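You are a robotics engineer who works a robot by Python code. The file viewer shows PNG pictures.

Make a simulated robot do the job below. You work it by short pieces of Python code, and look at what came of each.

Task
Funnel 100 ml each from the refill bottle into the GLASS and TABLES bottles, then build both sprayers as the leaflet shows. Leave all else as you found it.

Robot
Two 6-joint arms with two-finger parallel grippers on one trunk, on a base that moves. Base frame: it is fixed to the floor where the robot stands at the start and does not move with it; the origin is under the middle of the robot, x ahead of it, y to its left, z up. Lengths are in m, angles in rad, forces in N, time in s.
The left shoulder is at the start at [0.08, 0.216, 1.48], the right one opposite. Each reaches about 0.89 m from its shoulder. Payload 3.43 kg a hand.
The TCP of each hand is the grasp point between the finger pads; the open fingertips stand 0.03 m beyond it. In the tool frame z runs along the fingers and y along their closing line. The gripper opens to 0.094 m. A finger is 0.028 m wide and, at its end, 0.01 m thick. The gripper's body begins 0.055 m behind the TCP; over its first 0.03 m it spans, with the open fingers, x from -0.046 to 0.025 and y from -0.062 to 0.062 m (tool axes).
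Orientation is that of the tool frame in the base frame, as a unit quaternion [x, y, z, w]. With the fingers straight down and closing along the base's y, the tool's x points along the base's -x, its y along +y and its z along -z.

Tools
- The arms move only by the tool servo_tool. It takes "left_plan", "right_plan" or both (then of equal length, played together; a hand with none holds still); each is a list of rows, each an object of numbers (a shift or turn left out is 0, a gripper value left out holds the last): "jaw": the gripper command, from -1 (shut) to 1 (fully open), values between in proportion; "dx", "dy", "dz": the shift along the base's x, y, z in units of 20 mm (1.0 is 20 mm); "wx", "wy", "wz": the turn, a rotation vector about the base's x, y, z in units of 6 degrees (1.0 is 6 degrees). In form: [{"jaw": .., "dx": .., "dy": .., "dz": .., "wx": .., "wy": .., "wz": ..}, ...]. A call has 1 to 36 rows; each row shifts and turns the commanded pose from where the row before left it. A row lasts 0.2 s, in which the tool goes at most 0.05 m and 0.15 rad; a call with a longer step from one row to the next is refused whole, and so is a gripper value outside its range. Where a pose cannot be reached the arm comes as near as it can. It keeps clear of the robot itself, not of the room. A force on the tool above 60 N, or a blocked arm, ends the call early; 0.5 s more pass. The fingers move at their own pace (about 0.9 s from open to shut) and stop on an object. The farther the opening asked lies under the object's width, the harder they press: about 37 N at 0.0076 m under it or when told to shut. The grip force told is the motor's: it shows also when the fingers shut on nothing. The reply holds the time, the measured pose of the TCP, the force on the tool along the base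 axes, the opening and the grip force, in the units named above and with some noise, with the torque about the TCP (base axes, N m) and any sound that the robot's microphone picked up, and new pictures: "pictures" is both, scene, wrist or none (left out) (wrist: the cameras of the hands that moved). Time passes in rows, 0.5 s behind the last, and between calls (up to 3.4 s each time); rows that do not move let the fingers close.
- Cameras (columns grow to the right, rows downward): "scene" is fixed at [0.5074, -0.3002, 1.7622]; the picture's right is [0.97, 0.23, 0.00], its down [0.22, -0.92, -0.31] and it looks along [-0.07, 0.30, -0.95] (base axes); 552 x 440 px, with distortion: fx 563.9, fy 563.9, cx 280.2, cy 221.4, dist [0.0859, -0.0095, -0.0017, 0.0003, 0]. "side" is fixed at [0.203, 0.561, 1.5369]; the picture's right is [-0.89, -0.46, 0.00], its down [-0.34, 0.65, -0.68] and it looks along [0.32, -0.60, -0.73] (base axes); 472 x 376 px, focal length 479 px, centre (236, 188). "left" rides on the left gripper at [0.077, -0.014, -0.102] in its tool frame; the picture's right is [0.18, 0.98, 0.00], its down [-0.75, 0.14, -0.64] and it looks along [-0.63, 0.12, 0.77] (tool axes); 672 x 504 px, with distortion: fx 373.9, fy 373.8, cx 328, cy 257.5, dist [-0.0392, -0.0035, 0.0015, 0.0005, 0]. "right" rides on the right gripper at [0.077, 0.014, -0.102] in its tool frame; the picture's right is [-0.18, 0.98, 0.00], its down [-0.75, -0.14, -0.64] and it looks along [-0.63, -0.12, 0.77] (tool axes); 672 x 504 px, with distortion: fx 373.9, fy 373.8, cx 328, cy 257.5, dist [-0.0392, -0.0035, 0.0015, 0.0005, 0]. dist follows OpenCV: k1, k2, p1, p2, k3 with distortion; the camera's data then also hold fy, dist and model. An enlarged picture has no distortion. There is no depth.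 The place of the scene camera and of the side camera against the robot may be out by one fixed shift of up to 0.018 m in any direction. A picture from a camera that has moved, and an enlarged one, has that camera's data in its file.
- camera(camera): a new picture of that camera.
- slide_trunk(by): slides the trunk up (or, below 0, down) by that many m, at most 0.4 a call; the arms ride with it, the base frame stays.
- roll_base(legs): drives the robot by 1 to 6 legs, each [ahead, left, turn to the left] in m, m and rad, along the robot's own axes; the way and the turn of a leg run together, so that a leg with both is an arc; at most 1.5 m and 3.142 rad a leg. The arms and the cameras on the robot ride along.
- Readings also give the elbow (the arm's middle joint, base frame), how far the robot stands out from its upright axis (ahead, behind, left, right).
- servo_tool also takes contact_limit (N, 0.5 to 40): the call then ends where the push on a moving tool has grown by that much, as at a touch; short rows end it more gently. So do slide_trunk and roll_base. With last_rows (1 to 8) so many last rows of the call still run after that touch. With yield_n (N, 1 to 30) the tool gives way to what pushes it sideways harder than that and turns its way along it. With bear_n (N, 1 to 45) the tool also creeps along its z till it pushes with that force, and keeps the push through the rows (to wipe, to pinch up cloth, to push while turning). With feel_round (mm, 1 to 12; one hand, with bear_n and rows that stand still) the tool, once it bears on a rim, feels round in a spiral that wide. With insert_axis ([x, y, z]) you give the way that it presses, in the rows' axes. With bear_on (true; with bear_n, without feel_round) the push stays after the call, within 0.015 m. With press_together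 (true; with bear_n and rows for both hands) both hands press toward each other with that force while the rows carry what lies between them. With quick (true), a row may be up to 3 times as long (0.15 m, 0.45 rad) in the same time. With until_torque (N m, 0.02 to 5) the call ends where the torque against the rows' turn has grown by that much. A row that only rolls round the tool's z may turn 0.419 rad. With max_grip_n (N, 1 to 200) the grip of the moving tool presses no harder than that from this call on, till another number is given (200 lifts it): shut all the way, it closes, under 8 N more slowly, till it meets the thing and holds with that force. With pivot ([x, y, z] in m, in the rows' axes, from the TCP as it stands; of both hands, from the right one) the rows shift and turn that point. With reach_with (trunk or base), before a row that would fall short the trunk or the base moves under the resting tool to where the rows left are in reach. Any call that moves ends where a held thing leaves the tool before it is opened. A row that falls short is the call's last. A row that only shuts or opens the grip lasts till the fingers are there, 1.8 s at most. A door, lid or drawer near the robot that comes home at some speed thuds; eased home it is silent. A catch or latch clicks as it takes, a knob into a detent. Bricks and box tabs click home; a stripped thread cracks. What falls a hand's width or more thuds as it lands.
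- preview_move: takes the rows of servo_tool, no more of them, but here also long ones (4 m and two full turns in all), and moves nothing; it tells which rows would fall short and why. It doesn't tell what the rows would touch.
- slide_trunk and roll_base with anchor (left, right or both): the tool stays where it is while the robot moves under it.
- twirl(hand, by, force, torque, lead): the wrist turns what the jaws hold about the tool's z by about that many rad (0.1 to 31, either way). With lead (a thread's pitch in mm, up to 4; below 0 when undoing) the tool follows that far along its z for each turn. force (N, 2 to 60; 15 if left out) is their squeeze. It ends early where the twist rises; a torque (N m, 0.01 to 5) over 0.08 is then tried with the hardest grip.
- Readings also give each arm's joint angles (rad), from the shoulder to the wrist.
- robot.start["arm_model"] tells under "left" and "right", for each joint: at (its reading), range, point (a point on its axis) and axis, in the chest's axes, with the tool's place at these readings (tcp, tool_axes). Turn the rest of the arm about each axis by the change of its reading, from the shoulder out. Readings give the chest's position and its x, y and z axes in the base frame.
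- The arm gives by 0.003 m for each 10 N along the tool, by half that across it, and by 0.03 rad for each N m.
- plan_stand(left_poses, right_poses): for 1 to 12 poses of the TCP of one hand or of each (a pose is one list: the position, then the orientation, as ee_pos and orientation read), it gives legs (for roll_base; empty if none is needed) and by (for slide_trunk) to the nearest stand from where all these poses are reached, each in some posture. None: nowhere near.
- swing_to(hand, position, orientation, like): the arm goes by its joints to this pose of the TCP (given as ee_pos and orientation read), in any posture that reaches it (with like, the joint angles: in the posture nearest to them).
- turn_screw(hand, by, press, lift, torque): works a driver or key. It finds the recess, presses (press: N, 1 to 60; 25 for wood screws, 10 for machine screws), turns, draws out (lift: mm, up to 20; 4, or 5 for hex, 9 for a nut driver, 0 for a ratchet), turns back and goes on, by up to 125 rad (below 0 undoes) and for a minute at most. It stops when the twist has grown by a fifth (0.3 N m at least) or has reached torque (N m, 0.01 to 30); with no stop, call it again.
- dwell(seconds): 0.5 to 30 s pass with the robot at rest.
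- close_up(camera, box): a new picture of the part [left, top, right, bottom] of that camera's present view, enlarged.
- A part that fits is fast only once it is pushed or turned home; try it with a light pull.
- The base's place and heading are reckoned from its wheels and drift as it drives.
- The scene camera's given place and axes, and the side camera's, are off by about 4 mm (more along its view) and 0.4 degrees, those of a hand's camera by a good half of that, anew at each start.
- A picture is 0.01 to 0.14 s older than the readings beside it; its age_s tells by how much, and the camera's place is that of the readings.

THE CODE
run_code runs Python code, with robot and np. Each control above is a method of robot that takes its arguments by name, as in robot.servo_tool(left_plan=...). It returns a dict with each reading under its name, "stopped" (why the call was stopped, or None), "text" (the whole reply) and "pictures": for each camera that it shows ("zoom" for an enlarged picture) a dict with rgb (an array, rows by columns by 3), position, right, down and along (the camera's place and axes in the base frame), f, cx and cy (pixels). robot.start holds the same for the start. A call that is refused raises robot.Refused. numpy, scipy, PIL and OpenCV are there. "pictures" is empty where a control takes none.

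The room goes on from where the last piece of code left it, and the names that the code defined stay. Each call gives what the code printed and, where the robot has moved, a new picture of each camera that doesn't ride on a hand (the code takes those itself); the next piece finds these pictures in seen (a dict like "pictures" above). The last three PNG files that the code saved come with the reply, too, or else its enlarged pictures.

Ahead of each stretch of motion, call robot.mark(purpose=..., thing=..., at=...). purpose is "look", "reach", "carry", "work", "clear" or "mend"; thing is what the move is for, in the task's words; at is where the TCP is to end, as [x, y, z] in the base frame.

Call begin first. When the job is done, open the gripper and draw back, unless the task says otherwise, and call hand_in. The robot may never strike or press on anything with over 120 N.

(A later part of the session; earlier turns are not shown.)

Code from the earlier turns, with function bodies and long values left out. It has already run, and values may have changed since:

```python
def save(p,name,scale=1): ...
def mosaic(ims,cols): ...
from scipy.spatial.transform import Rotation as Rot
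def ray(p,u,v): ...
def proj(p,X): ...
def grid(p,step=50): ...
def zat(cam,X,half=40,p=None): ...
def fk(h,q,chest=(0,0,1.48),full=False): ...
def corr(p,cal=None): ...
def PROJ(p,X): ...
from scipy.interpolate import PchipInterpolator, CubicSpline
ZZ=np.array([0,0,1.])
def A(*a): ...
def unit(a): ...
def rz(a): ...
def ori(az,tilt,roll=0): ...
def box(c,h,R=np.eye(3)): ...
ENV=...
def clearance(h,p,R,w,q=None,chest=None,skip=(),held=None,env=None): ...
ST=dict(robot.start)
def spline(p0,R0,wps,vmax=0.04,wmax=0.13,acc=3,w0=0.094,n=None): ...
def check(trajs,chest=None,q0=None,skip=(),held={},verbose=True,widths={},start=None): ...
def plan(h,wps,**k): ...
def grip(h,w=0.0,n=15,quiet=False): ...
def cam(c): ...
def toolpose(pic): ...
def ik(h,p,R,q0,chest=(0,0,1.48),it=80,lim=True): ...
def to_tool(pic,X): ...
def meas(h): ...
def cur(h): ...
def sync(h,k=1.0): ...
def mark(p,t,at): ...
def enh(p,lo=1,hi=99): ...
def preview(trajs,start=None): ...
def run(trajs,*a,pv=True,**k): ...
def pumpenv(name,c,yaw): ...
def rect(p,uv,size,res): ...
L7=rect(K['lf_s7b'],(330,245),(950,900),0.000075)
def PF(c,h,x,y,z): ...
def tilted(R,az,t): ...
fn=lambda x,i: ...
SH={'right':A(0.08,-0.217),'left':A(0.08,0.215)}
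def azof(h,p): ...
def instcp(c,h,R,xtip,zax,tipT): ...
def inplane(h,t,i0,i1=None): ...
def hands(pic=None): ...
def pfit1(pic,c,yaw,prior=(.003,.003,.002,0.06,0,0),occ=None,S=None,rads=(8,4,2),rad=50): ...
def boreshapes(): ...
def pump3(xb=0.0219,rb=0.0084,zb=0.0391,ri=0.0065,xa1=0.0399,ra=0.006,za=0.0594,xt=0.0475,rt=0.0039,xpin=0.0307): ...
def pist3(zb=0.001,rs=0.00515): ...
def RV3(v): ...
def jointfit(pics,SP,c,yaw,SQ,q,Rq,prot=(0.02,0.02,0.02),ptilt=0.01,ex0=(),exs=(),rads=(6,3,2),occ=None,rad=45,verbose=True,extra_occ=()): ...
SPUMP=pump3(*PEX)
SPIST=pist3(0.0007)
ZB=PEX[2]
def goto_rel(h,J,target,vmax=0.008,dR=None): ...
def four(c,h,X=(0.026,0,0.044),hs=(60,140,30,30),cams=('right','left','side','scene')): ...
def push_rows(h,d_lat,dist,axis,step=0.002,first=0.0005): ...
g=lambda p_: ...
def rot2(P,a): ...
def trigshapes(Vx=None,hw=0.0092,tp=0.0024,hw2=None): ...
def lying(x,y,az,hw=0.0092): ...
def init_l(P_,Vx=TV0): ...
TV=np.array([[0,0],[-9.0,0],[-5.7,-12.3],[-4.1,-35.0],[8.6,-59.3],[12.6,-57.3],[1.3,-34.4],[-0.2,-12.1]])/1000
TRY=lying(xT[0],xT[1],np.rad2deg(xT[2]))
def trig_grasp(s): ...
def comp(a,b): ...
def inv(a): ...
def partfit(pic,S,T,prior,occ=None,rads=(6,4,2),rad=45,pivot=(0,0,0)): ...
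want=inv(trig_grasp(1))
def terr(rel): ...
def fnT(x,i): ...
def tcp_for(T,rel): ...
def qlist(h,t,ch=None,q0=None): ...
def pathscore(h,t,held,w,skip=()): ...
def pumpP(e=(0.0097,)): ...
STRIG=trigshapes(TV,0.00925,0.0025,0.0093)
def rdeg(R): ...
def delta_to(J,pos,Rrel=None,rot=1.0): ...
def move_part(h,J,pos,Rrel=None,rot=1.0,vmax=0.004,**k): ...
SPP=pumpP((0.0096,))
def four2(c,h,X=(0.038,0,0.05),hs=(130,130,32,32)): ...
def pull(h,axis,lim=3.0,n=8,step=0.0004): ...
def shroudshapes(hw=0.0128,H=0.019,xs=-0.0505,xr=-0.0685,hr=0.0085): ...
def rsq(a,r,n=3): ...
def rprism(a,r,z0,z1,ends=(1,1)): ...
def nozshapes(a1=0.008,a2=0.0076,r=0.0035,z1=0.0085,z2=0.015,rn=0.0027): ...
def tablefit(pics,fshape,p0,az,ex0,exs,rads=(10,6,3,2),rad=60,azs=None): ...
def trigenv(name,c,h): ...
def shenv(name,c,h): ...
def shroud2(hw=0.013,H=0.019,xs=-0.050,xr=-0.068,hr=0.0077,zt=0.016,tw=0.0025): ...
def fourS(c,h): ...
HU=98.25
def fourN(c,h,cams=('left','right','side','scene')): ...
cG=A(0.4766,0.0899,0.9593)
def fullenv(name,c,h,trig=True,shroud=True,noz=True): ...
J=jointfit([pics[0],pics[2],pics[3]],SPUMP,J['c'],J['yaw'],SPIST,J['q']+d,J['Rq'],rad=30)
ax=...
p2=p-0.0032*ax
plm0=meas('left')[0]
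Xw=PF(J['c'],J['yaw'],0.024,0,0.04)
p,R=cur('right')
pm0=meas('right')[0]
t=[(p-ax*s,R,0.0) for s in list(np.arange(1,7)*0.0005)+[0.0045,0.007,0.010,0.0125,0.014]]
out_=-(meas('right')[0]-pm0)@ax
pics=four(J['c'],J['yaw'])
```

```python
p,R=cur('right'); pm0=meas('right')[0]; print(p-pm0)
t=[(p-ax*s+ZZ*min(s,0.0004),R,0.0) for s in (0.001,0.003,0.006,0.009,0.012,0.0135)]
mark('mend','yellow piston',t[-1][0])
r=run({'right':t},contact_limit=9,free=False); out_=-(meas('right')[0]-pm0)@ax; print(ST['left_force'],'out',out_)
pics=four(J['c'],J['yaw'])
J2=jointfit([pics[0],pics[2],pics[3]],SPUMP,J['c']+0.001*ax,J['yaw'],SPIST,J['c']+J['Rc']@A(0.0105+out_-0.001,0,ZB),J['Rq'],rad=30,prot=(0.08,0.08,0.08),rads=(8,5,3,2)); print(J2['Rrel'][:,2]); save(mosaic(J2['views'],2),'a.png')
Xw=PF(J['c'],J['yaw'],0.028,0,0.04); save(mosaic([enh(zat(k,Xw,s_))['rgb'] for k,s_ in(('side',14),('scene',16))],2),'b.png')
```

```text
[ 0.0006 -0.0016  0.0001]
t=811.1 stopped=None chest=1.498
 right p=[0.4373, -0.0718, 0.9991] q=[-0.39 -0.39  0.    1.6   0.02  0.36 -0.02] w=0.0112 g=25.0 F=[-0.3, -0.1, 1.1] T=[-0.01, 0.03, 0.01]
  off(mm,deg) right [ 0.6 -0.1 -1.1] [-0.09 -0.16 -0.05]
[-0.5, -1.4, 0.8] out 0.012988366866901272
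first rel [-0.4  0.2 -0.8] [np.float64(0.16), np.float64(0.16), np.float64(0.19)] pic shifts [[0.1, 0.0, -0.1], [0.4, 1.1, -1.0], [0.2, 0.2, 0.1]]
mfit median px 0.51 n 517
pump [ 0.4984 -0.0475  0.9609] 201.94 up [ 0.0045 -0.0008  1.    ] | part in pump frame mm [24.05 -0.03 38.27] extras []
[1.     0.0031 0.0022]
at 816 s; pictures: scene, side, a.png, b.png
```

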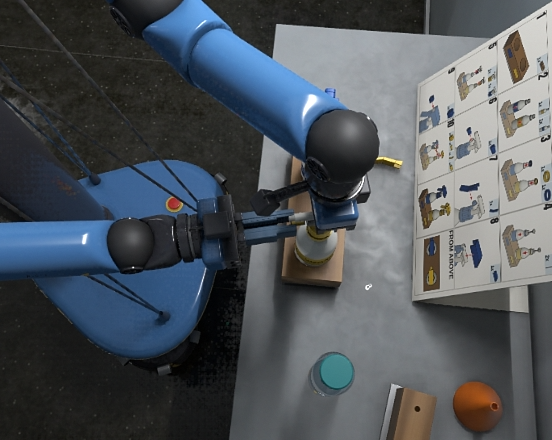

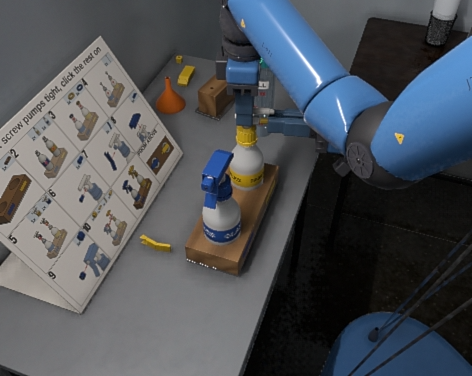

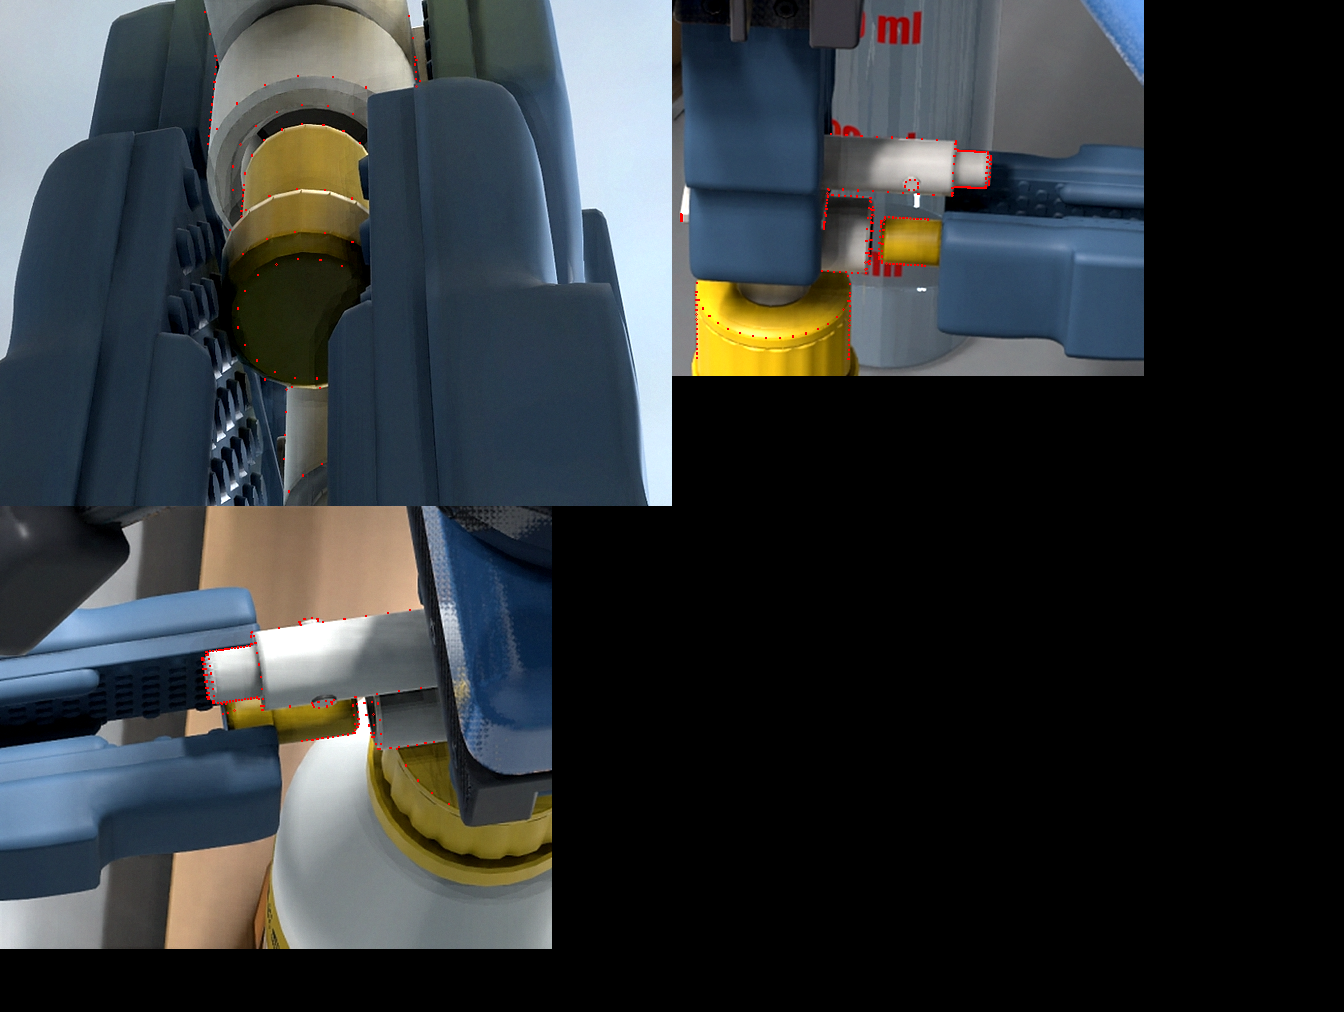

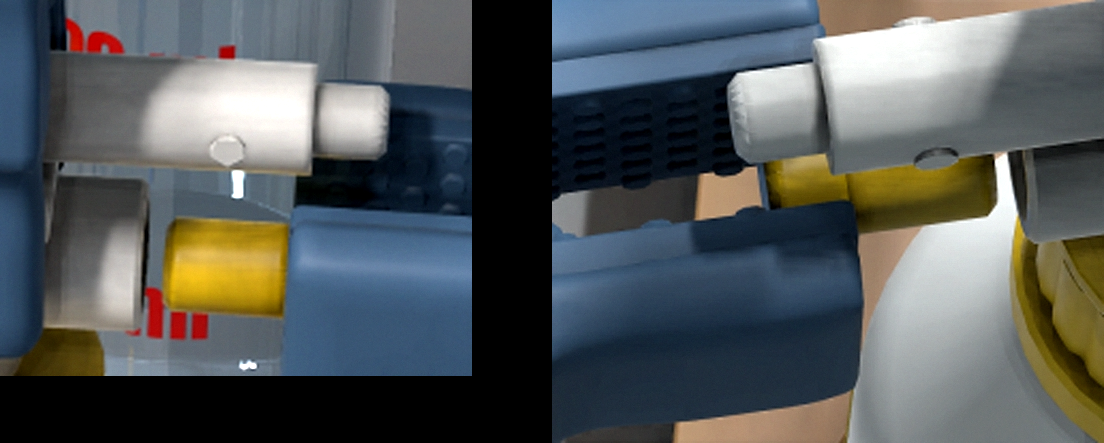

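```python
r=grip('right',0.0,200); print(r['text'][-400:])
```

```text
t=820.0 stopped=None chest=1.498
 right p=[0.4369, -0.0714, 1.0001] q=[-0.39 -0.39  0.    1.6   0.02  0.37 -0.03] w=0.0112 g=25.3 F=[0.1, -0.1, -0.5] mean=[0.04, -0.27, 0.23] T=[0.01, -0.01, -0.01]
0.389, -0.393, 0.0, 1.599, 0.023, 0.368, -0.026]
right_elbow: [-0.0164, -0.2553, 1.1478]
right joints allow a turn about the tool's z of: [2.967, -2.967]
trunk travel left (down, up): [-0.828, 0.012]
robot x, y, heading: [0.0016, 0.0014, -0.001]
stands out: [0.557, 0.332, 0.312, 0.322]
chest position: [-0.0004, -0.0004, 1.4975]
chest axes: [[1.0, 0.0, 0.0], [0.0, 1.0, 0.0001], [0.0, -0.0001, 1.0]]
at 820 s; pictures: scene, side
```

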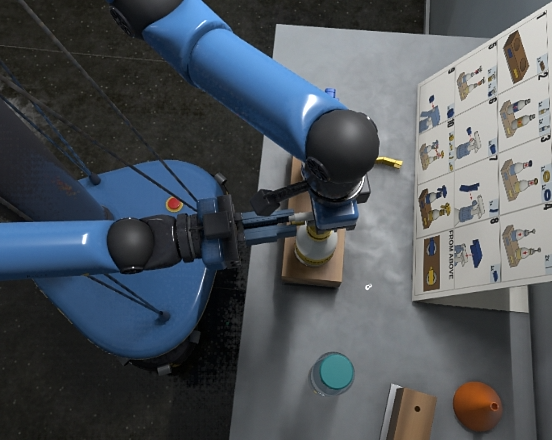

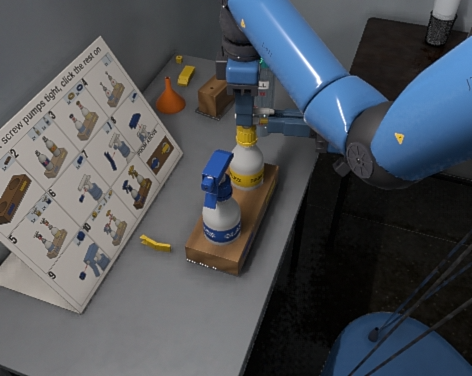

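```python
J=J2; ax=-J['Rc'][:,0]; pm0=meas('right')[0]; plm0=meas('left')[0]
mark('work','yellow piston',cur('right')[0]+0.0145*ax)
t=push_rows('right',J['Rc']@A(0,0,0.0011),J['rel'][0]-0.0096+0.007,ax,first=0.0003)
r=run({'right':t+[t[-1]]},contact_limit=9,free=False); print(ST['left_force'],'adv',(meas('right')[0]-pm0)@ax,'left moved',(meas('left')[0]-plm0)@ax)
Xw=PF(J['c'],J['yaw'],0.024,0,0.04); save(mosaic([enh(zat(k,Xw,s_))['rgb'] for k,s_ in(('right',50),('side',14),('scene',16))],2),'b.png')
```

```text
t=823.3 stopped=stopped in row 12 (right hand): the force on the tool changed by as much as was asked; the commanded pose now lies on the row's line, as far along as the tool got chest=1.498
 right p=[0.4515, -0.0655, 1.0024] q=[-0.39 -0.35  0.    1.58  0.02  0.35 -0.02] w=0.0114 g=26.2 F=[-0.4, 0.8, 0.0] T=[0.01, 0.01, -0.01]
 heard: snap
 stopped in row 12 (right hand): the force on the tool changed by as much as was asked; the commanded pose now lies on the row's line, as far along as the tool got
  off(mm,deg) right [-5.1 -1.8  1.1] [-0.07 -0.24 -0.06]
[-0.3, -0.1, 0.8] adv 0.015737942543647996 left moved 0.0014902348496188293
at 824 s; pictures: scene, side, b.png
```

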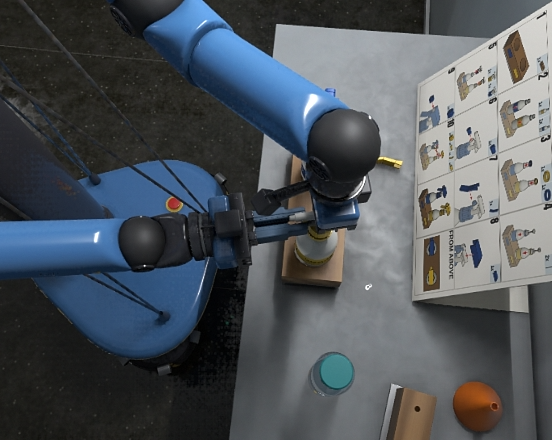

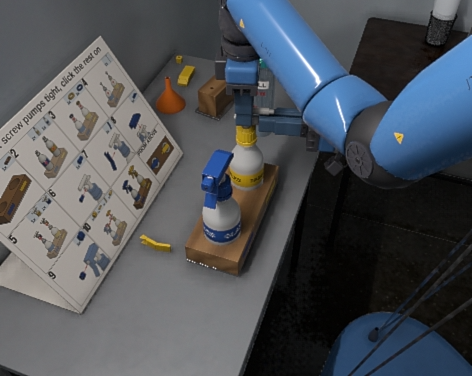

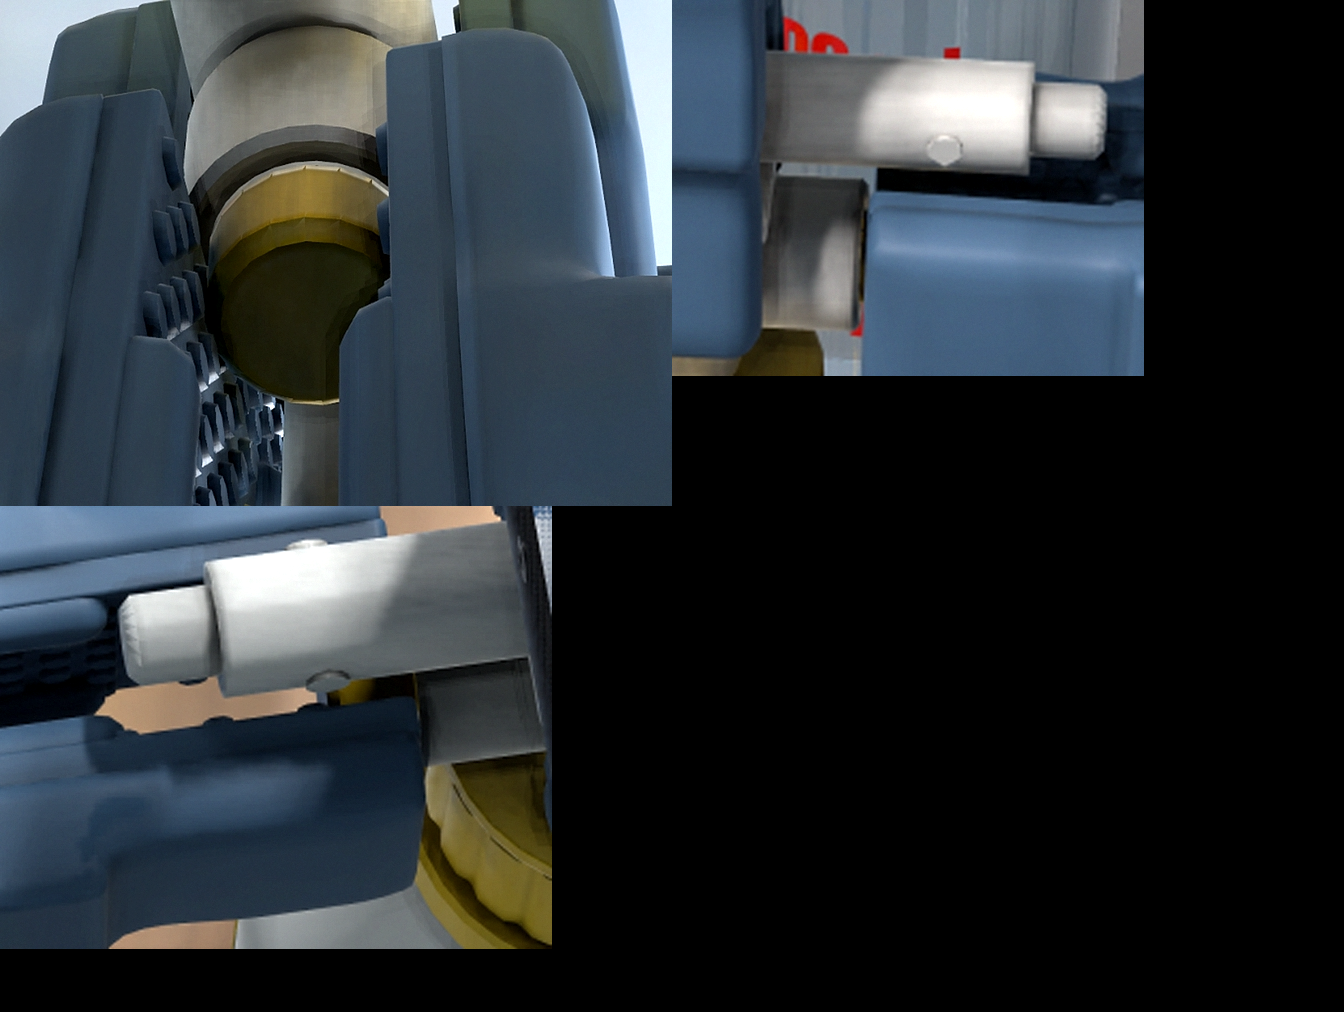

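```python
pr=cam('right'); print(proj(pr,A(0.496,-0.048,0.952)),proj(pr,A(0.4766,0.09,0.952)))
za=zat('right',A(0.496,-0.048,0.955),75,pr); zb_=zat('right',A(0.4766,0.09,0.955),75,pr)
save(mosaic([pr['rgb'],enh(za)['rgb'],enh(zb_)['rgb'],L7['rgb'][560:900,560:950].repeat(2,0).repeat(2,1)[:504,:672+100][:,100:]],2),'a.png')
```

```text
[303.7459  48.4161] [632.4251 -24.9565]
at 828 s; pictures: a.png
```

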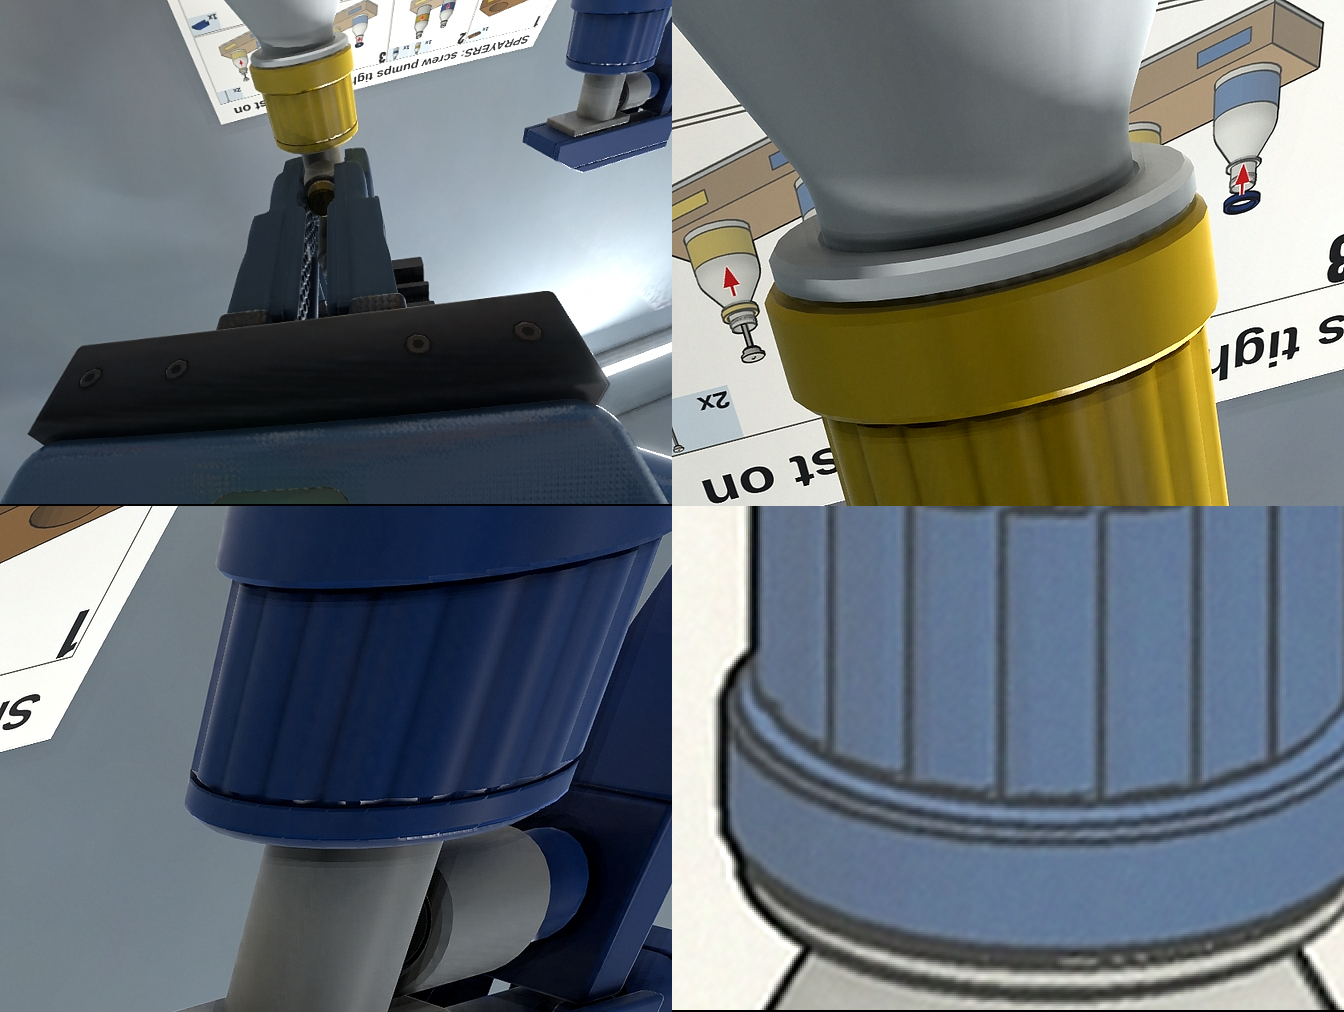

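```python
sync('left'); plm0=meas('left')[0]
r=pull('right',ax,2.5,n=10,step=0.0004); print(ST['left_force'],'holder followed',-(meas('left')[0]-plm0)@ax)
Xw=PF(J['c'],J['yaw'],0.024,0,0.04); save(mosaic([enh(zat(k,Xw,s_))['rgb'] for k,s_ in(('side',14),('scene',16))],2),'b.png')
```

```text
t=832.9 stopped=stopped in row 3 (right hand): the force on the tool changed by as much as was asked; the commanded pose now lies on the row's line, as far along as the tool got chest=1.498
 right p=[0.4515, -0.0655, 1.0024] q=[-0.39 -0.35  0.    1.58  0.02  0.35 -0.02] w=0.0114 g=26.4 F=[0.5, 0.0, 0.6] T=[0.01, -0.02, -0.01]
 stopped in row 3 (right hand): the force on the tool changed by as much as was asked; the commanded pose now lies on the row's line, as far along as the tool got
  off(mm,deg) right [3.7 1.7 1.1] [-0.01 -0.14  0.03]
moved out 0.0
[-1.2, 0.3, 0.9] holder followed 9.275670256436181e-05
at 833 s; pictures: scene, side, b.png
```

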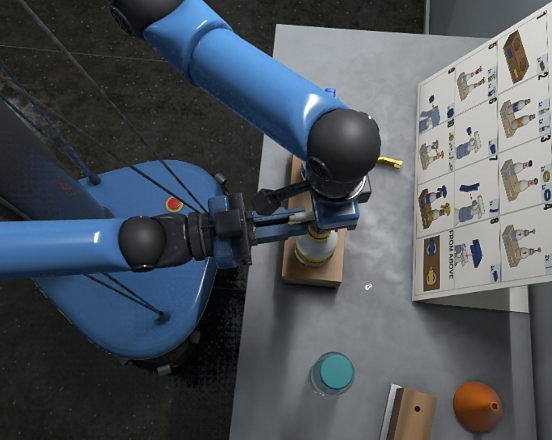

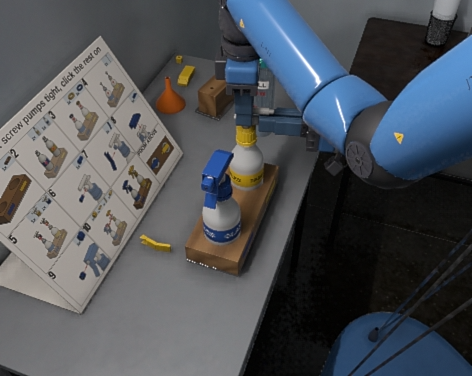

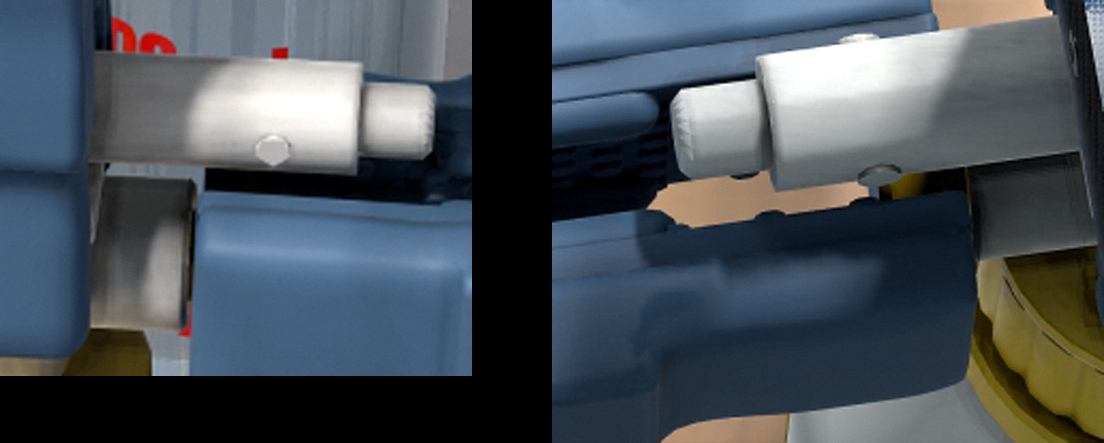

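```python
cY3=A(0.4965,-0.0485,0.9597); hY4=J['yaw']; pumpenv('ypump',cY3,hY4); ENV['ypumpp']=box(PF(cY3,hY4,0.026,0,0.0393),(0.004,0.0065,0.0065),rz(hY4))
TRY2=(TRY[0]+A(-0.0008,0.0008,0),TRY[1]); Pg,Rg=comp(TRY2,trig_grasp(1)); azg=np.rad2deg(np.arctan2(Rg[1,0],Rg[0,0])); print(Pg,azg)
for cz in (1.48,1.498,1.509):
    qq,e=ik('left',Pg,Rg,A(-0.14,0.56,0,0.56,0,-1.12,-2.68),A(0,0,cz)); print(cz,e,np.round(qq,2),clearance('left',Pg,Rg,0.02,qq,A(0,0,cz),skip=('ytrig','table'))[:4])
pR,RR=cur('right'); pL,RL=cur('left'); a0=hY4-180; a1=azg+180-360; print(a0,a1)
def az_(f): return a0+(a1-a0)*f
WL=[(pL+A(0,0,0.036),tilted(RL,-30,2),0.045),(A(0.535,0.0,1.072),tilted(ori(az_(0.17),0),-25,5),0.04),(A(0.585,0.085,1.03),ori(az_(0.55),0),0.03),(A(0.578,0.138,0.95),ori(az_(0.92),0),0.022),(Pg+A(0,0,0.03),Rg,0.02)]
tL=[(pL,RL,0.0),(pL,RL,0.04)]+spline(pL,RL,WL,w0=0.04,acc=3,wmax=0.145)
PholdY=PF(cY3,hY4,-0.004,0,0.069); RholdY=ori(hY4-180,0); aR=hY4-180
W=[(pR-0.036*ax,RR,0.026),(PF(cY3,hY4,0.098,0,0.08),ori(aR,70),0.035),(PF(cY3,hY4,0.055,0,0.13),ori(aR,38),0.04),(PholdY+PF((0,0,0),hY4,0.006,0,0.042),ori(aR,11),0.04),(PholdY,RholdY,0.034)]
tRa=[(pR,RR,0.026)]*2+spline(pR,RR,W[:1],w0=0.026,vmax=0.012,acc=2)
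tRb=spline(W[0][0],RR,W[1:],w0=0.026,vmax=0.028,wmax=0.1); tRb=inplane('right',tRb,1,len(tRb)-2)
tR=tRa+[tRa[-1]]*2+tRb; print(len(tL),len(tR))
q,st=check({'left':tL[3:],'right':tR[3:]},skip=('ytrig',))
print(preview({'left':tL,'right':tR}))
```

```text
[0.5665 0.1478 0.833 ] 18.220765916656205
1.48 2.717702449284859e-07 [-0.14  0.49  0.    0.74 -0.   -1.23 -2.69] [(-0.0062, 'bpumpn', 'fore'), (-0.0018, 'bpump2', 'fore'), (-0.0014, 'bpumps', 'fore'), (0.0033, 'bpumpt', 'fore')]
1.498 2.2460167265108378e-07 [-0.14  0.55  0.    0.57 -0.   -1.12 -2.69] [(0.0025, 'bpumpn', 'fore'), (0.0056, 'bpumps', 'fore'), (0.0064, 'bpump2', 'fore'), (0.0106, 'bpumpt', 'fore')]
1.509 2.980429460773893e-06 [-0.14  0.62  0.    0.41 -0.   -1.02 -2.69] [(0.0105, 'bpumpn', 'fore'), (0.0122, 'bpumps', 'fore'), (0.0141, 'bpump2', 'fore'), (0.0176, 'bpumpt', 'fore')]
21.94023322918534 -161.7792340833438
28 26
rows 25 {'left': {'err': 0.0, 'dq': 0.18, 'marg': 0.07, 'err_i': 24, 'dq_i': 3, 'j': (5, 0)}, 'right': {'err': 0.0, 'dq': 0.61, 'marg': 0.09, 'err_i': 24, 'dq_i': 8, 'j': (5, 20)}} armarm (0.0353, 'leftfinger', 'rightfinger', 0)
  near: [('r', 'ypump2', 0.0057, 'finger', 0), ('r', 'ypump3', 0.007, 'finger', 22), ('r', 'ypumpp', 0.0084, 'finger', 0), ('l', 'ypump2', 0.015, 'finger', 2), ('r', 'ypump', 0.016, 'finger', 22), ('l', 'bpumpn', 0.0176, 'fore', 24), ('l', 'bpumps', 0.0201, 'fore', 24)]
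  q: {'left': array([-0.14,  0.47,  0.  ,  0.82, -0.  , -1.29, -2.69]), 'right': array([-0.38,  0.3 ,  0.  ,  1.61,  0.  , -1.91, -0.  ])}
every row is in reach
at 837 s; pictures: scene, side
```

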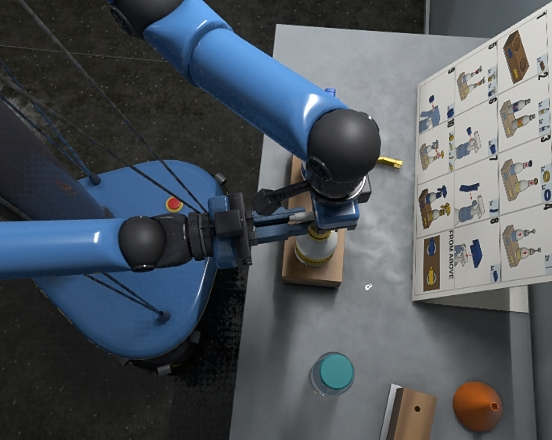

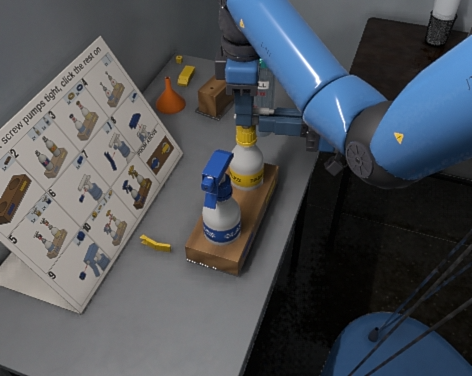

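```python
Q=qlist('right',tR); print(np.round(Q[6:16,4:],2).tolist())
p_,R_,pts,axs=fk('right',np.array(ST['right_joint angles']),np.array(ST['chest position']),True); print(np.round(pts,4))
tRb=spline(W[0][0],RR,W[1:],w0=0.026,vmax=0.028,wmax=0.1)
SH['right']=A(*pts[0][:2]); tRb=inplane('right',tRb,1,len(tRb)-2); tR=tRa+[tRa[-1]]*2+tRb
Q=qlist('right',tR); print(np.round(Q[6:16,4:],2).tolist())
```

```text
[[0.01, 0.38, -0.01], [0.01, 0.38, -0.01], [0.01, 0.32, -0.01], [-0.04, 0.2, 0.04], [-0.56, 0.01, 0.56], [0.04, -0.18, -0.05], [0.02, -0.37, -0.02], [0.01, -0.57, -0.01], [0.01, -0.78, -0.01], [0.01, -0.99, -0.01]]
[[ 0.0791 -0.2159  1.5996]
 [ 0.0791 -0.2159  1.4977]
 [ 0.0442 -0.2301  1.3958]
 [-0.005  -0.2503  1.145 ]
 [ 0.0718 -0.219   1.0756]
 [ 0.2599 -0.1423  1.0022]
 [ 0.325  -0.1164  1.0026]]
[[0.01, 0.38, -0.01], [0.01, 0.38, -0.01], [0.01, 0.32, -0.01], [0.0, 0.2, -0.0], [0.05, 0.01, -0.05], [-0.0, -0.18, 0.0], [-0.0, -0.37, 0.0], [-0.0, -0.57, 0.0], [-0.0, -0.78, 0.0], [-0.0, -0.99, 0.0]]
at 837 s; pictures: none, as the robot has not moved
```

```python
mark('reach','yellow trigger',Pg)
r=run({'left':tL,'right':tR})
zl=zat('left',TRY2[0]+TRY2[1]@A(0,0,-0.03),110); zr=zat('right',PF(cY3,hY4,0.015,0,0.055),150); zs=zat('side',A(0.47,0.135,1.04),70)
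T_,v1=partfit(zl,STRIG,TRY2,(.003,.003,.002,0.003,0.003,0.03),pivot=(0,0,-0.03),rad=60); rel=comp(inv(toolpose(zl)),T_); e=terr(rel); print(T_[0])
c1,h1,v2=pfit1(zr,cY3,hY4,S=SPP); print(c1,h1,'plate centre in tool',to_tool(zr,PF(c1,h1,-0.004,0,0.049)))
pr=cam('right')
save(mosaic([v1,v2['rgb'],enh(zs)['rgb'],pr['rgb']],2),'a.png')
```

```text
t=844.8 stopped=None chest=1.498
 left p=[0.5666, 0.1492, 0.8654] q=[-0.13  0.46  0.    0.85  0.   -1.32 -2.69] w=0.0204 g=0.1 F=[-0.7, -0.2, 1.0] T=[-0.03, 0.0, -0.01]
 right p=[0.4996, -0.0455, 1.0291] q=[-0.38  0.3   0.    1.62 -0.   -1.92 -0.  ] w=0.0342 g=0.2 F=[0.3, 0.3, -0.4] T=[0.04, -0.01, 0.01]
  off(mm,deg) left [0.1 1.4 2.4] [-0.04  0.23  0.2 ]
  off(mm,deg) right [-0.6  1.5  0.4] [-0.02  0.11  0.07]
mfit median px 0.51 n 215
trigger in tool err mm [-1.69  0.61 31.7 ] [-0.23  0.08  0.28]
[0.6154 0.1483 0.8076]
mfit median px 0.49 n 259
[ 0.4975 -0.0496  0.9603] 201.60820336026754 plate centre in tool [ 0.0001 -0.0011  0.0209]
at 848 s; pictures: scene, side, a.png
```

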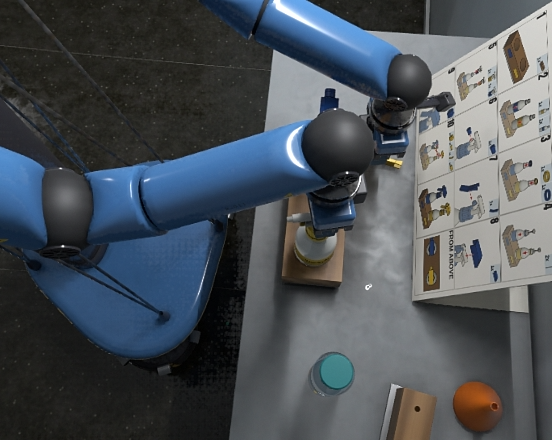

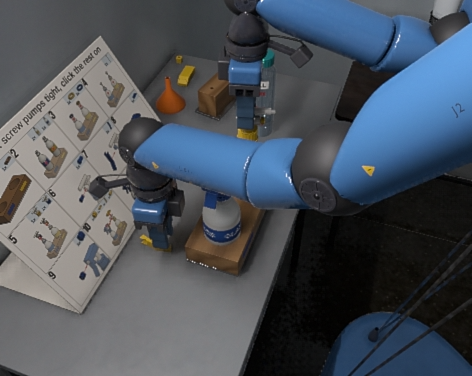

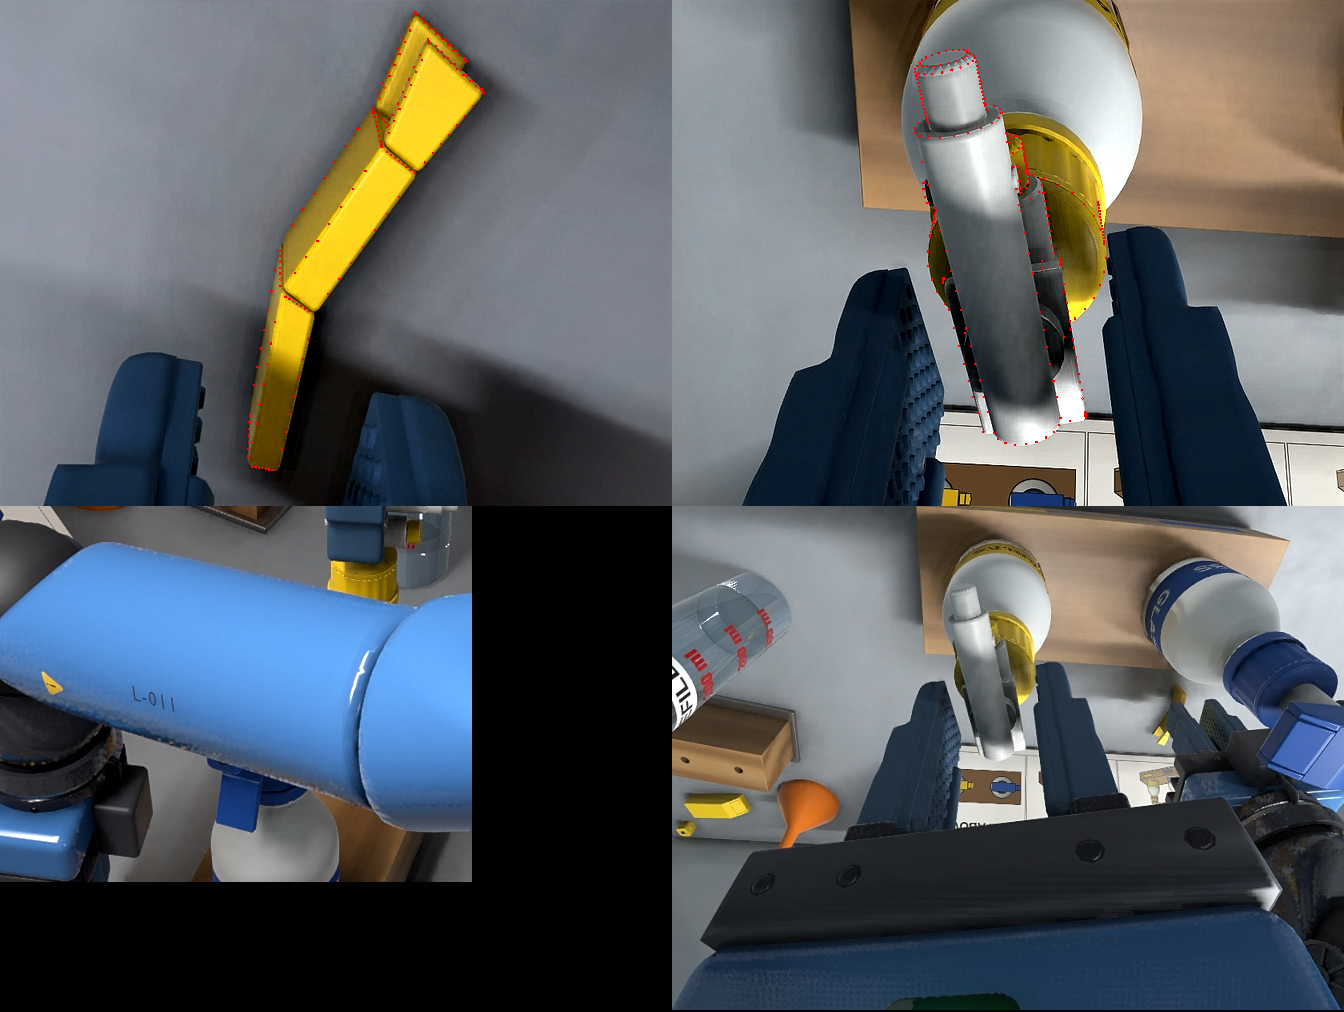

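```python
p_,R_,pts,axs=fk('left',np.array(ST['left_joint angles']),np.array(ST['chest position']),True); a_,b_=np.array(pts[5]),np.array(pts[4]); u_=unit(b_-a_)
def raydist(pic,u,v):
    o,d=ray(corr(pic),u,v); n=unit(np.cross(d,u_)); s=(o-a_)@n; 
    M=np.c_[d,-u_,n]; t=np.linalg.solve(M,a_-o); return round(t[1],3),np.round(n*s,4),round(abs(s),4)
for uv in((100,218),(180,243),(245,264),(330,294),(400,322),(150,44),(290,72),(380,96)): print(uv,raydist(zs,*uv))
zc=zat('scene',a_+0.1*u_,70); save(grid(enh(zc)),'a.png'); print(np.round([PROJ(zc,a_+u_*t) for t in(0.05,0.1,0.15)]))
```

```text
(100, 218) (np.float64(0.07), array([-0.0026,  0.0299, -0.0247]), np.float64(0.0388))
(180, 243) (np.float64(0.115), array([-0.0026,  0.0299, -0.0247]), np.float64(0.0389))
(245, 264) (np.float64(0.148), array([-0.0026,  0.0301, -0.0249]), np.float64(0.0392))
(330, 294) (np.float64(0.19), array([-0.0027,  0.0312, -0.0256]), np.float64(0.0404))
(400, 322) (np.float64(0.222), array([-0.0027,  0.0328, -0.0267]), np.float64(0.0425))
(150, 44) (np.float64(0.073), array([ 0.0038, -0.0233,  0.0258]), np.float64(0.0349))
(290, 72) (np.float64(0.146), array([ 0.0039, -0.0238,  0.0265]), np.float64(0.0358))
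(380, 96) (np.float64(0.189), array([ 0.0037, -0.0228,  0.0252]), np.float64(0.0343))
[[428. 256.]
 [301. 192.]
 [172. 126.]]
at 852 s; pictures: a.png
```

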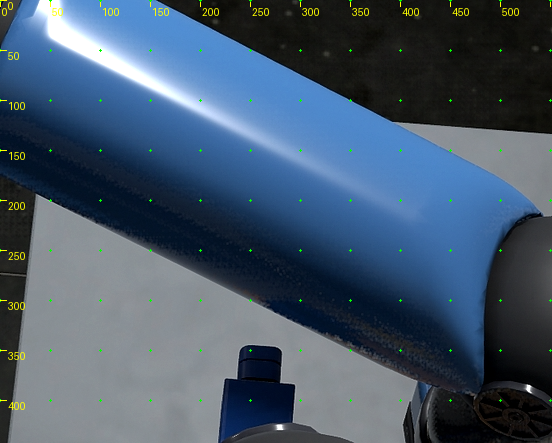

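```python
pl_,Rl_=cur('left'); pr_,Rr_=cur('right')
tl=pl_+Rl_@A(e[0],e[1]+0.0004,0); tl[2]=0.8332; print(tl)
qq,_=ik('left',tl,Rl_,np.array(ST['left_joint angles']),np.array(ST['chest position'])); _,_,pts,_=fk('left',qq,np.array(ST['chest position']),True); a_,b_=np.array(pts[5]),np.array(pts[4]); u_=unit(b_-a_)
Pc=[PF(cG,HU,x_,y_,z_) for x_,w_,z_ in((0.055,0.008,0.0675),(0.04,0.008,0.0675),(0.038,0.013,0.07),(0.02,0.013,0.07)) for y_ in(-w_,w_)]
gap=min(np.linalg.norm(np.cross(p-a_,u_)) for p in Pc)-0.039; print('gap',gap)
if gap>0.009:
    ep=to_tool(zr,PF(c1,h1,-0.004,0,0.049)); pr2=pr_+Rr_@A(0,ep[1]+0.0008,0.001)
    tL=plan('left',[(tl,Rl_,0.016)],vmax=0.008,acc=2.5)
    r=run({'left':tL,'right':plan('right',[(pr2,Rr_,0.026)],n=len(tL))},free=False)
    zl=zat('left',T_[0]+T_[1]@A(0,0,-0.025),130)
    T_,v1=partfit(zl,STRIG,T_,(.003,.003,.003,0.005,0.005,0.03),pivot=(0,0,-0.03)); rel=comp(inv(toolpose(zl)),T_); e2=terr(rel); save({'rgb':v1},'a.png')
```

```text
[0.5653 0.1467 0.8332]
gap 0.010496504655999765
t=856.8 stopped=None chest=1.498
 left p=[0.5656, 0.1477, 0.8341] q=[-0.14  0.53  0.    0.63 -0.   -1.15 -2.68] w=0.0167 g=0.1 F=[-0.5, 0.1, -1.1] T=[0.02, -0.01, 0.03]
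 right p=[0.4994, -0.0458, 1.0279] q=[-0.38  0.29  0.    1.62 -0.   -1.92 -0.  ] w=0.0262 g=0.1 F=[0.0, -0.5, -0.5] T=[0.01, 0.0, -0.02]
  off(mm,deg) left [0.3 1.  0.9] [ 0.29 -0.37  0.14]
  off(mm,deg) right [-0.7  1.   0.1] [ 0.03 -0.15  0.05]
mfit median px 0.52 n 202
trigger in tool err mm [-0.05 -1.75  1.41] [-0.16 -0.47  0.65]
at 857 s; pictures: scene, side, a.png
```

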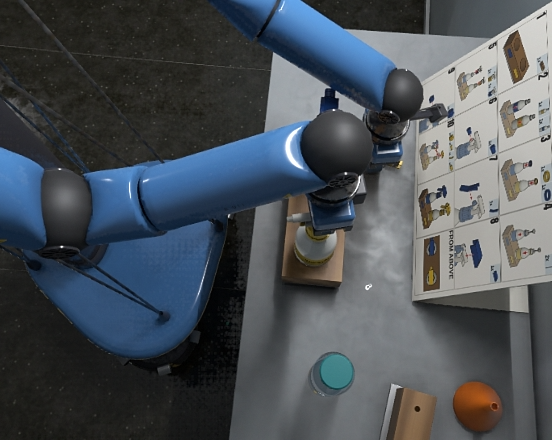

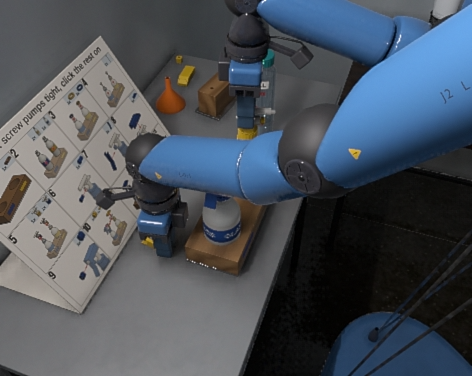

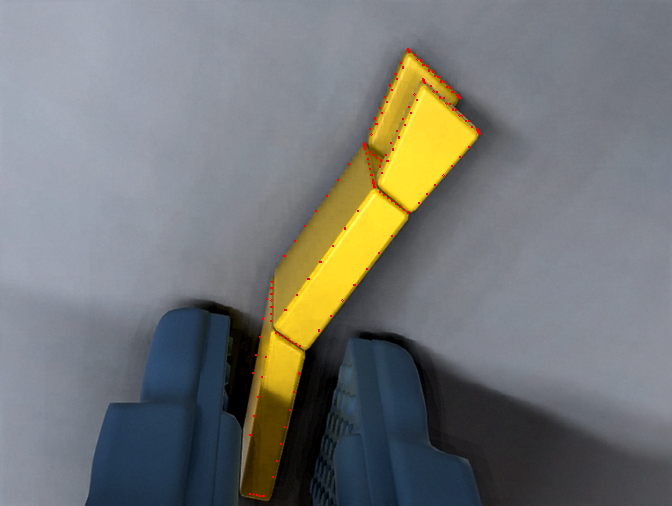

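```python
pl_,Rl_=cur('left'); pr_,Rr_=cur('right'); pl2=pl_+Rl_@A(0,-0.0011,0.0007)
r=run({'left':[(pl2,Rl_,0.012),(pl2,Rl_,0.0)],'right':[(pr_,Rr_,0.026),(pr_,Rr_,0.0)]},free=False,max_grip_n=200)
zl=zat('left',T_[0]+T_[1]@A(0,0,-0.025),130)
T_,v1=partfit(zl,STRIG,T_,(.003,.003,.003,0.01,0.01,0.03),pivot=(0,0,-0.03)); relT=comp(inv(toolpose(zl)),T_); e=terr(relT); relT=(want[0]+A(e[0],0,e[2]),want[1]); save({'rgb':v1},'a.png')
def jspline(h,Qs,w=0.0,vmax=0.035,wmax=0.13,acc=4,ch=None,ends=None):
    ch=np.array(ST['chest position']) if ch is None else ch; Qs=np.array(Qs); ks=[fk(h,q_,ch)[:2] for q_ in Qs]
    seg=[max(np.linalg.norm(b[0]-a[0])/vmax,Rot.from_matrix(b[1]@a[1].T).magnitude()/wmax,0.3) for a,b in zip(ks[:-1],ks[1:])]; s=np.r_[0,np.cumsum(seg)]
    f=PchipInterpolator(s,Qs); ss=np.linspace(0,s[-1],200); PP_=[fk(h,f(x),ch)[:2] for x in ss]
    ds=[max(np.linalg.norm(b[0]-a[0])/vmax,Rot.from_matrix(b[1]@a[1].T).magnitude()/wmax)+1e-9 for a,b in zip(PP_[:-1],PP_[1:])]; L=np.r_[0,np.cumsum(ds)]; N=1
    while True:
        k=np.arange(N)+0.5; v=np.minimum(1,np.minimum(k,N-k)/acc+0.5/acc)
        if v.sum()>=L[-1]: break
        N+=1
    return [(*fk(h,f(x),ch)[:2],w) for x in np.interp(np.cumsum(v)/v.sum()*L[-1],L,ss)]
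ENV.pop('ytrig',None); hY5=220.; pumpenv('ypump',cY3,hY5); ENV['ypumpp']=box(PF(cY3,hY5,0.026,0,0.0393),(0.004,0.0065,0.0065),rz(hY5))
ch=np.array(ST['chest position']); SH['left']=A(*fk('left',np.array(ST['left_joint angles']),ch,True)[2][0][:2])
Ppre,Rins=tcp_for((PF(cY3,hY5,0.036+0.027,0,0.064),rz(hY5)),relT)
p0,R0=cur('left'); q0,_=ik('left',p0,R0,np.array(ST['left_joint angles']),ch); qf,ef=ik('left',Ppre,Rins,A(-0.55,-0.17,0,1.33,-0.71,0.52,-2.03),ch); print(np.round(q0,2),np.round(qf,2),ef)
def keyq(h,P_,tl,q4,q6,seed):
    q_,e_=ik(h,P_,ori(azof(h,P_),tl),np.r_[seed[:4],0,seed[5],0],ch); q_[4]=q4; q_[6]=q6; return q_
Qs=[q0,keyq('left',A(0.567,0.15,0.90),0,0,-2.68,q0),keyq('left',A(0.56,0.15,1.03),6,0,-2.68,q0),keyq('left',A(0.50,0.12,1.092),26,-0.05,-2.66,A(-.2,0.1,0,2,0,-1.5)),keyq('left',A(0.415,0.035,1.06),58,-0.3,-2.43,A(-.5,-.3,0,2,0,-.6)),None,qf]
Qs[5],_=ik('left',Ppre+PF((0,0,0),hY5,0.008,-0.03,0.004),Rins,qf,ch); Qs[5][5]-=0.12
tL=jspline('left',Qs); tL[-1]=(Ppre,Rins,0.0)
pr_,Rr_=cur('right'); axc=pr_+Rr_@A(0.004,0,0); v=np.array([.3,.7,1,1,.7,.3]); tR=[(axc+rz((hY5-hY4)*k)@(pr_-axc),rz((hY5-hY4)*k)@Rr_,0.0) for k in np.cumsum(v)/v.sum()]
hT=np.array([relT[0]+relT[1]@A(x_,y_,z_) for x_,z_ in TV for y_ in(-0.0092,0.0092)])
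q,st=check({'left':tL,'right':tR},held={'left':hT},widths={'left':0.004,'right':0.05},skip=('table',)); print(np.round(qlist('left',tL)[-12:,[0,1,4,5,6]],2).tolist())
print(preview({'left':tL,'right':tR}))
```

```text
t=861.6 stopped=None chest=1.498
 left p=[0.5657, 0.1483, 0.8328] q=[-0.14  0.52  0.    0.64 -0.   -1.15 -2.68] w=0.0041 g=36.7 F=[0.1, -0.6, 1.0] T=[-0.04, 0.0, 0.03]
 right p=[0.4997, -0.0459, 1.0276] q=[-0.38  0.29  0.    1.62 -0.   -1.91 -0.  ] w=0.0186 g=36.8 F=[0.1, 0.8, 0.7] T=[-0.01, 0.03, 0.01]
  off(mm,deg) left [0.8 0.5 0.3] [ 0.16 -0.28  0.14]
  off(mm,deg) right [-0.4  0.9 -0.2] [ 0.03 -0.15  0.05]
mfit median px 0.49 n 180
trigger in tool err mm [ 0.81 -0.67  1.31] [-0.11 -0.37  0.94]
[-0.14  0.54  0.    0.59  0.   -1.13 -2.68] [-0.55 -0.17  0.    1.32 -0.7   0.52 -2.04] 4.295488247191644e-07
rows 26 {'left': {'err': 0.0, 'dq': 0.21, 'marg': 0.22, 'err_i': 25, 'dq_i': 18, 'j': (5, 7)}, 'right': {'err': 0.0, 'dq': 0.08, 'marg': 0.1, 'err_i': 25, 'dq_i': 2, 'j': (5, 25)}} armarm (0.0, 'leftfinger', 'rightfinger', 20)
  near: [('l', 'bpumps', -0.0092, 'finger', 12), ('l', 'bpump2', -0.0047, 'finger', 12), ('l', 'bpumpt', -0.0042, 'finger', 12), ('l', 'bpumpn', 0.0023, 'finger', 11), ('l', 'bpump3', 0.0047, 'finger', 12), ('l', 'ypump2', 0.0053, 'held', 24), ('r', 'ypump3', 0.0101, 'finger', 0)]
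  q: {'left': array([-0.55, -0.17,  0.  ,  1.32, -0.7 ,  0.52, -2.04]), 'right': array([-0.39,  0.3 ,  0.  ,  1.61,  0.  , -1.91, -0.31])}
[[-0.46, -0.38, -0.24, -0.95, -2.49], [-0.48, -0.41, -0.28, -0.81, -2.45], [-0.5, -0.41, -0.32, -0.68, -2.41], [-0.51, -0.41, -0.38, -0.52, -2.36], [-0.52, -0.39, -0.47, -0.3, -2.27], [-0.52, -0.37, -0.55, -0.11, -2.19], [-0.53, -0.34, -0.61, 0.04, -2.13], [-0.53, -0.31, -0.67, 0.19, -2.07], [-0.54, -0.27, -0.71, 0.34, -2.03], [-0.54, -0.22, -0.71, 0.45, -2.03], [-0.55, -0.19, -0.7, 0.5, -2.04], [-0.55, -0.17, -0.7, 0.52, -2.04]]
every row is in reach
at 864 s; pictures: scene, side, a.png
```

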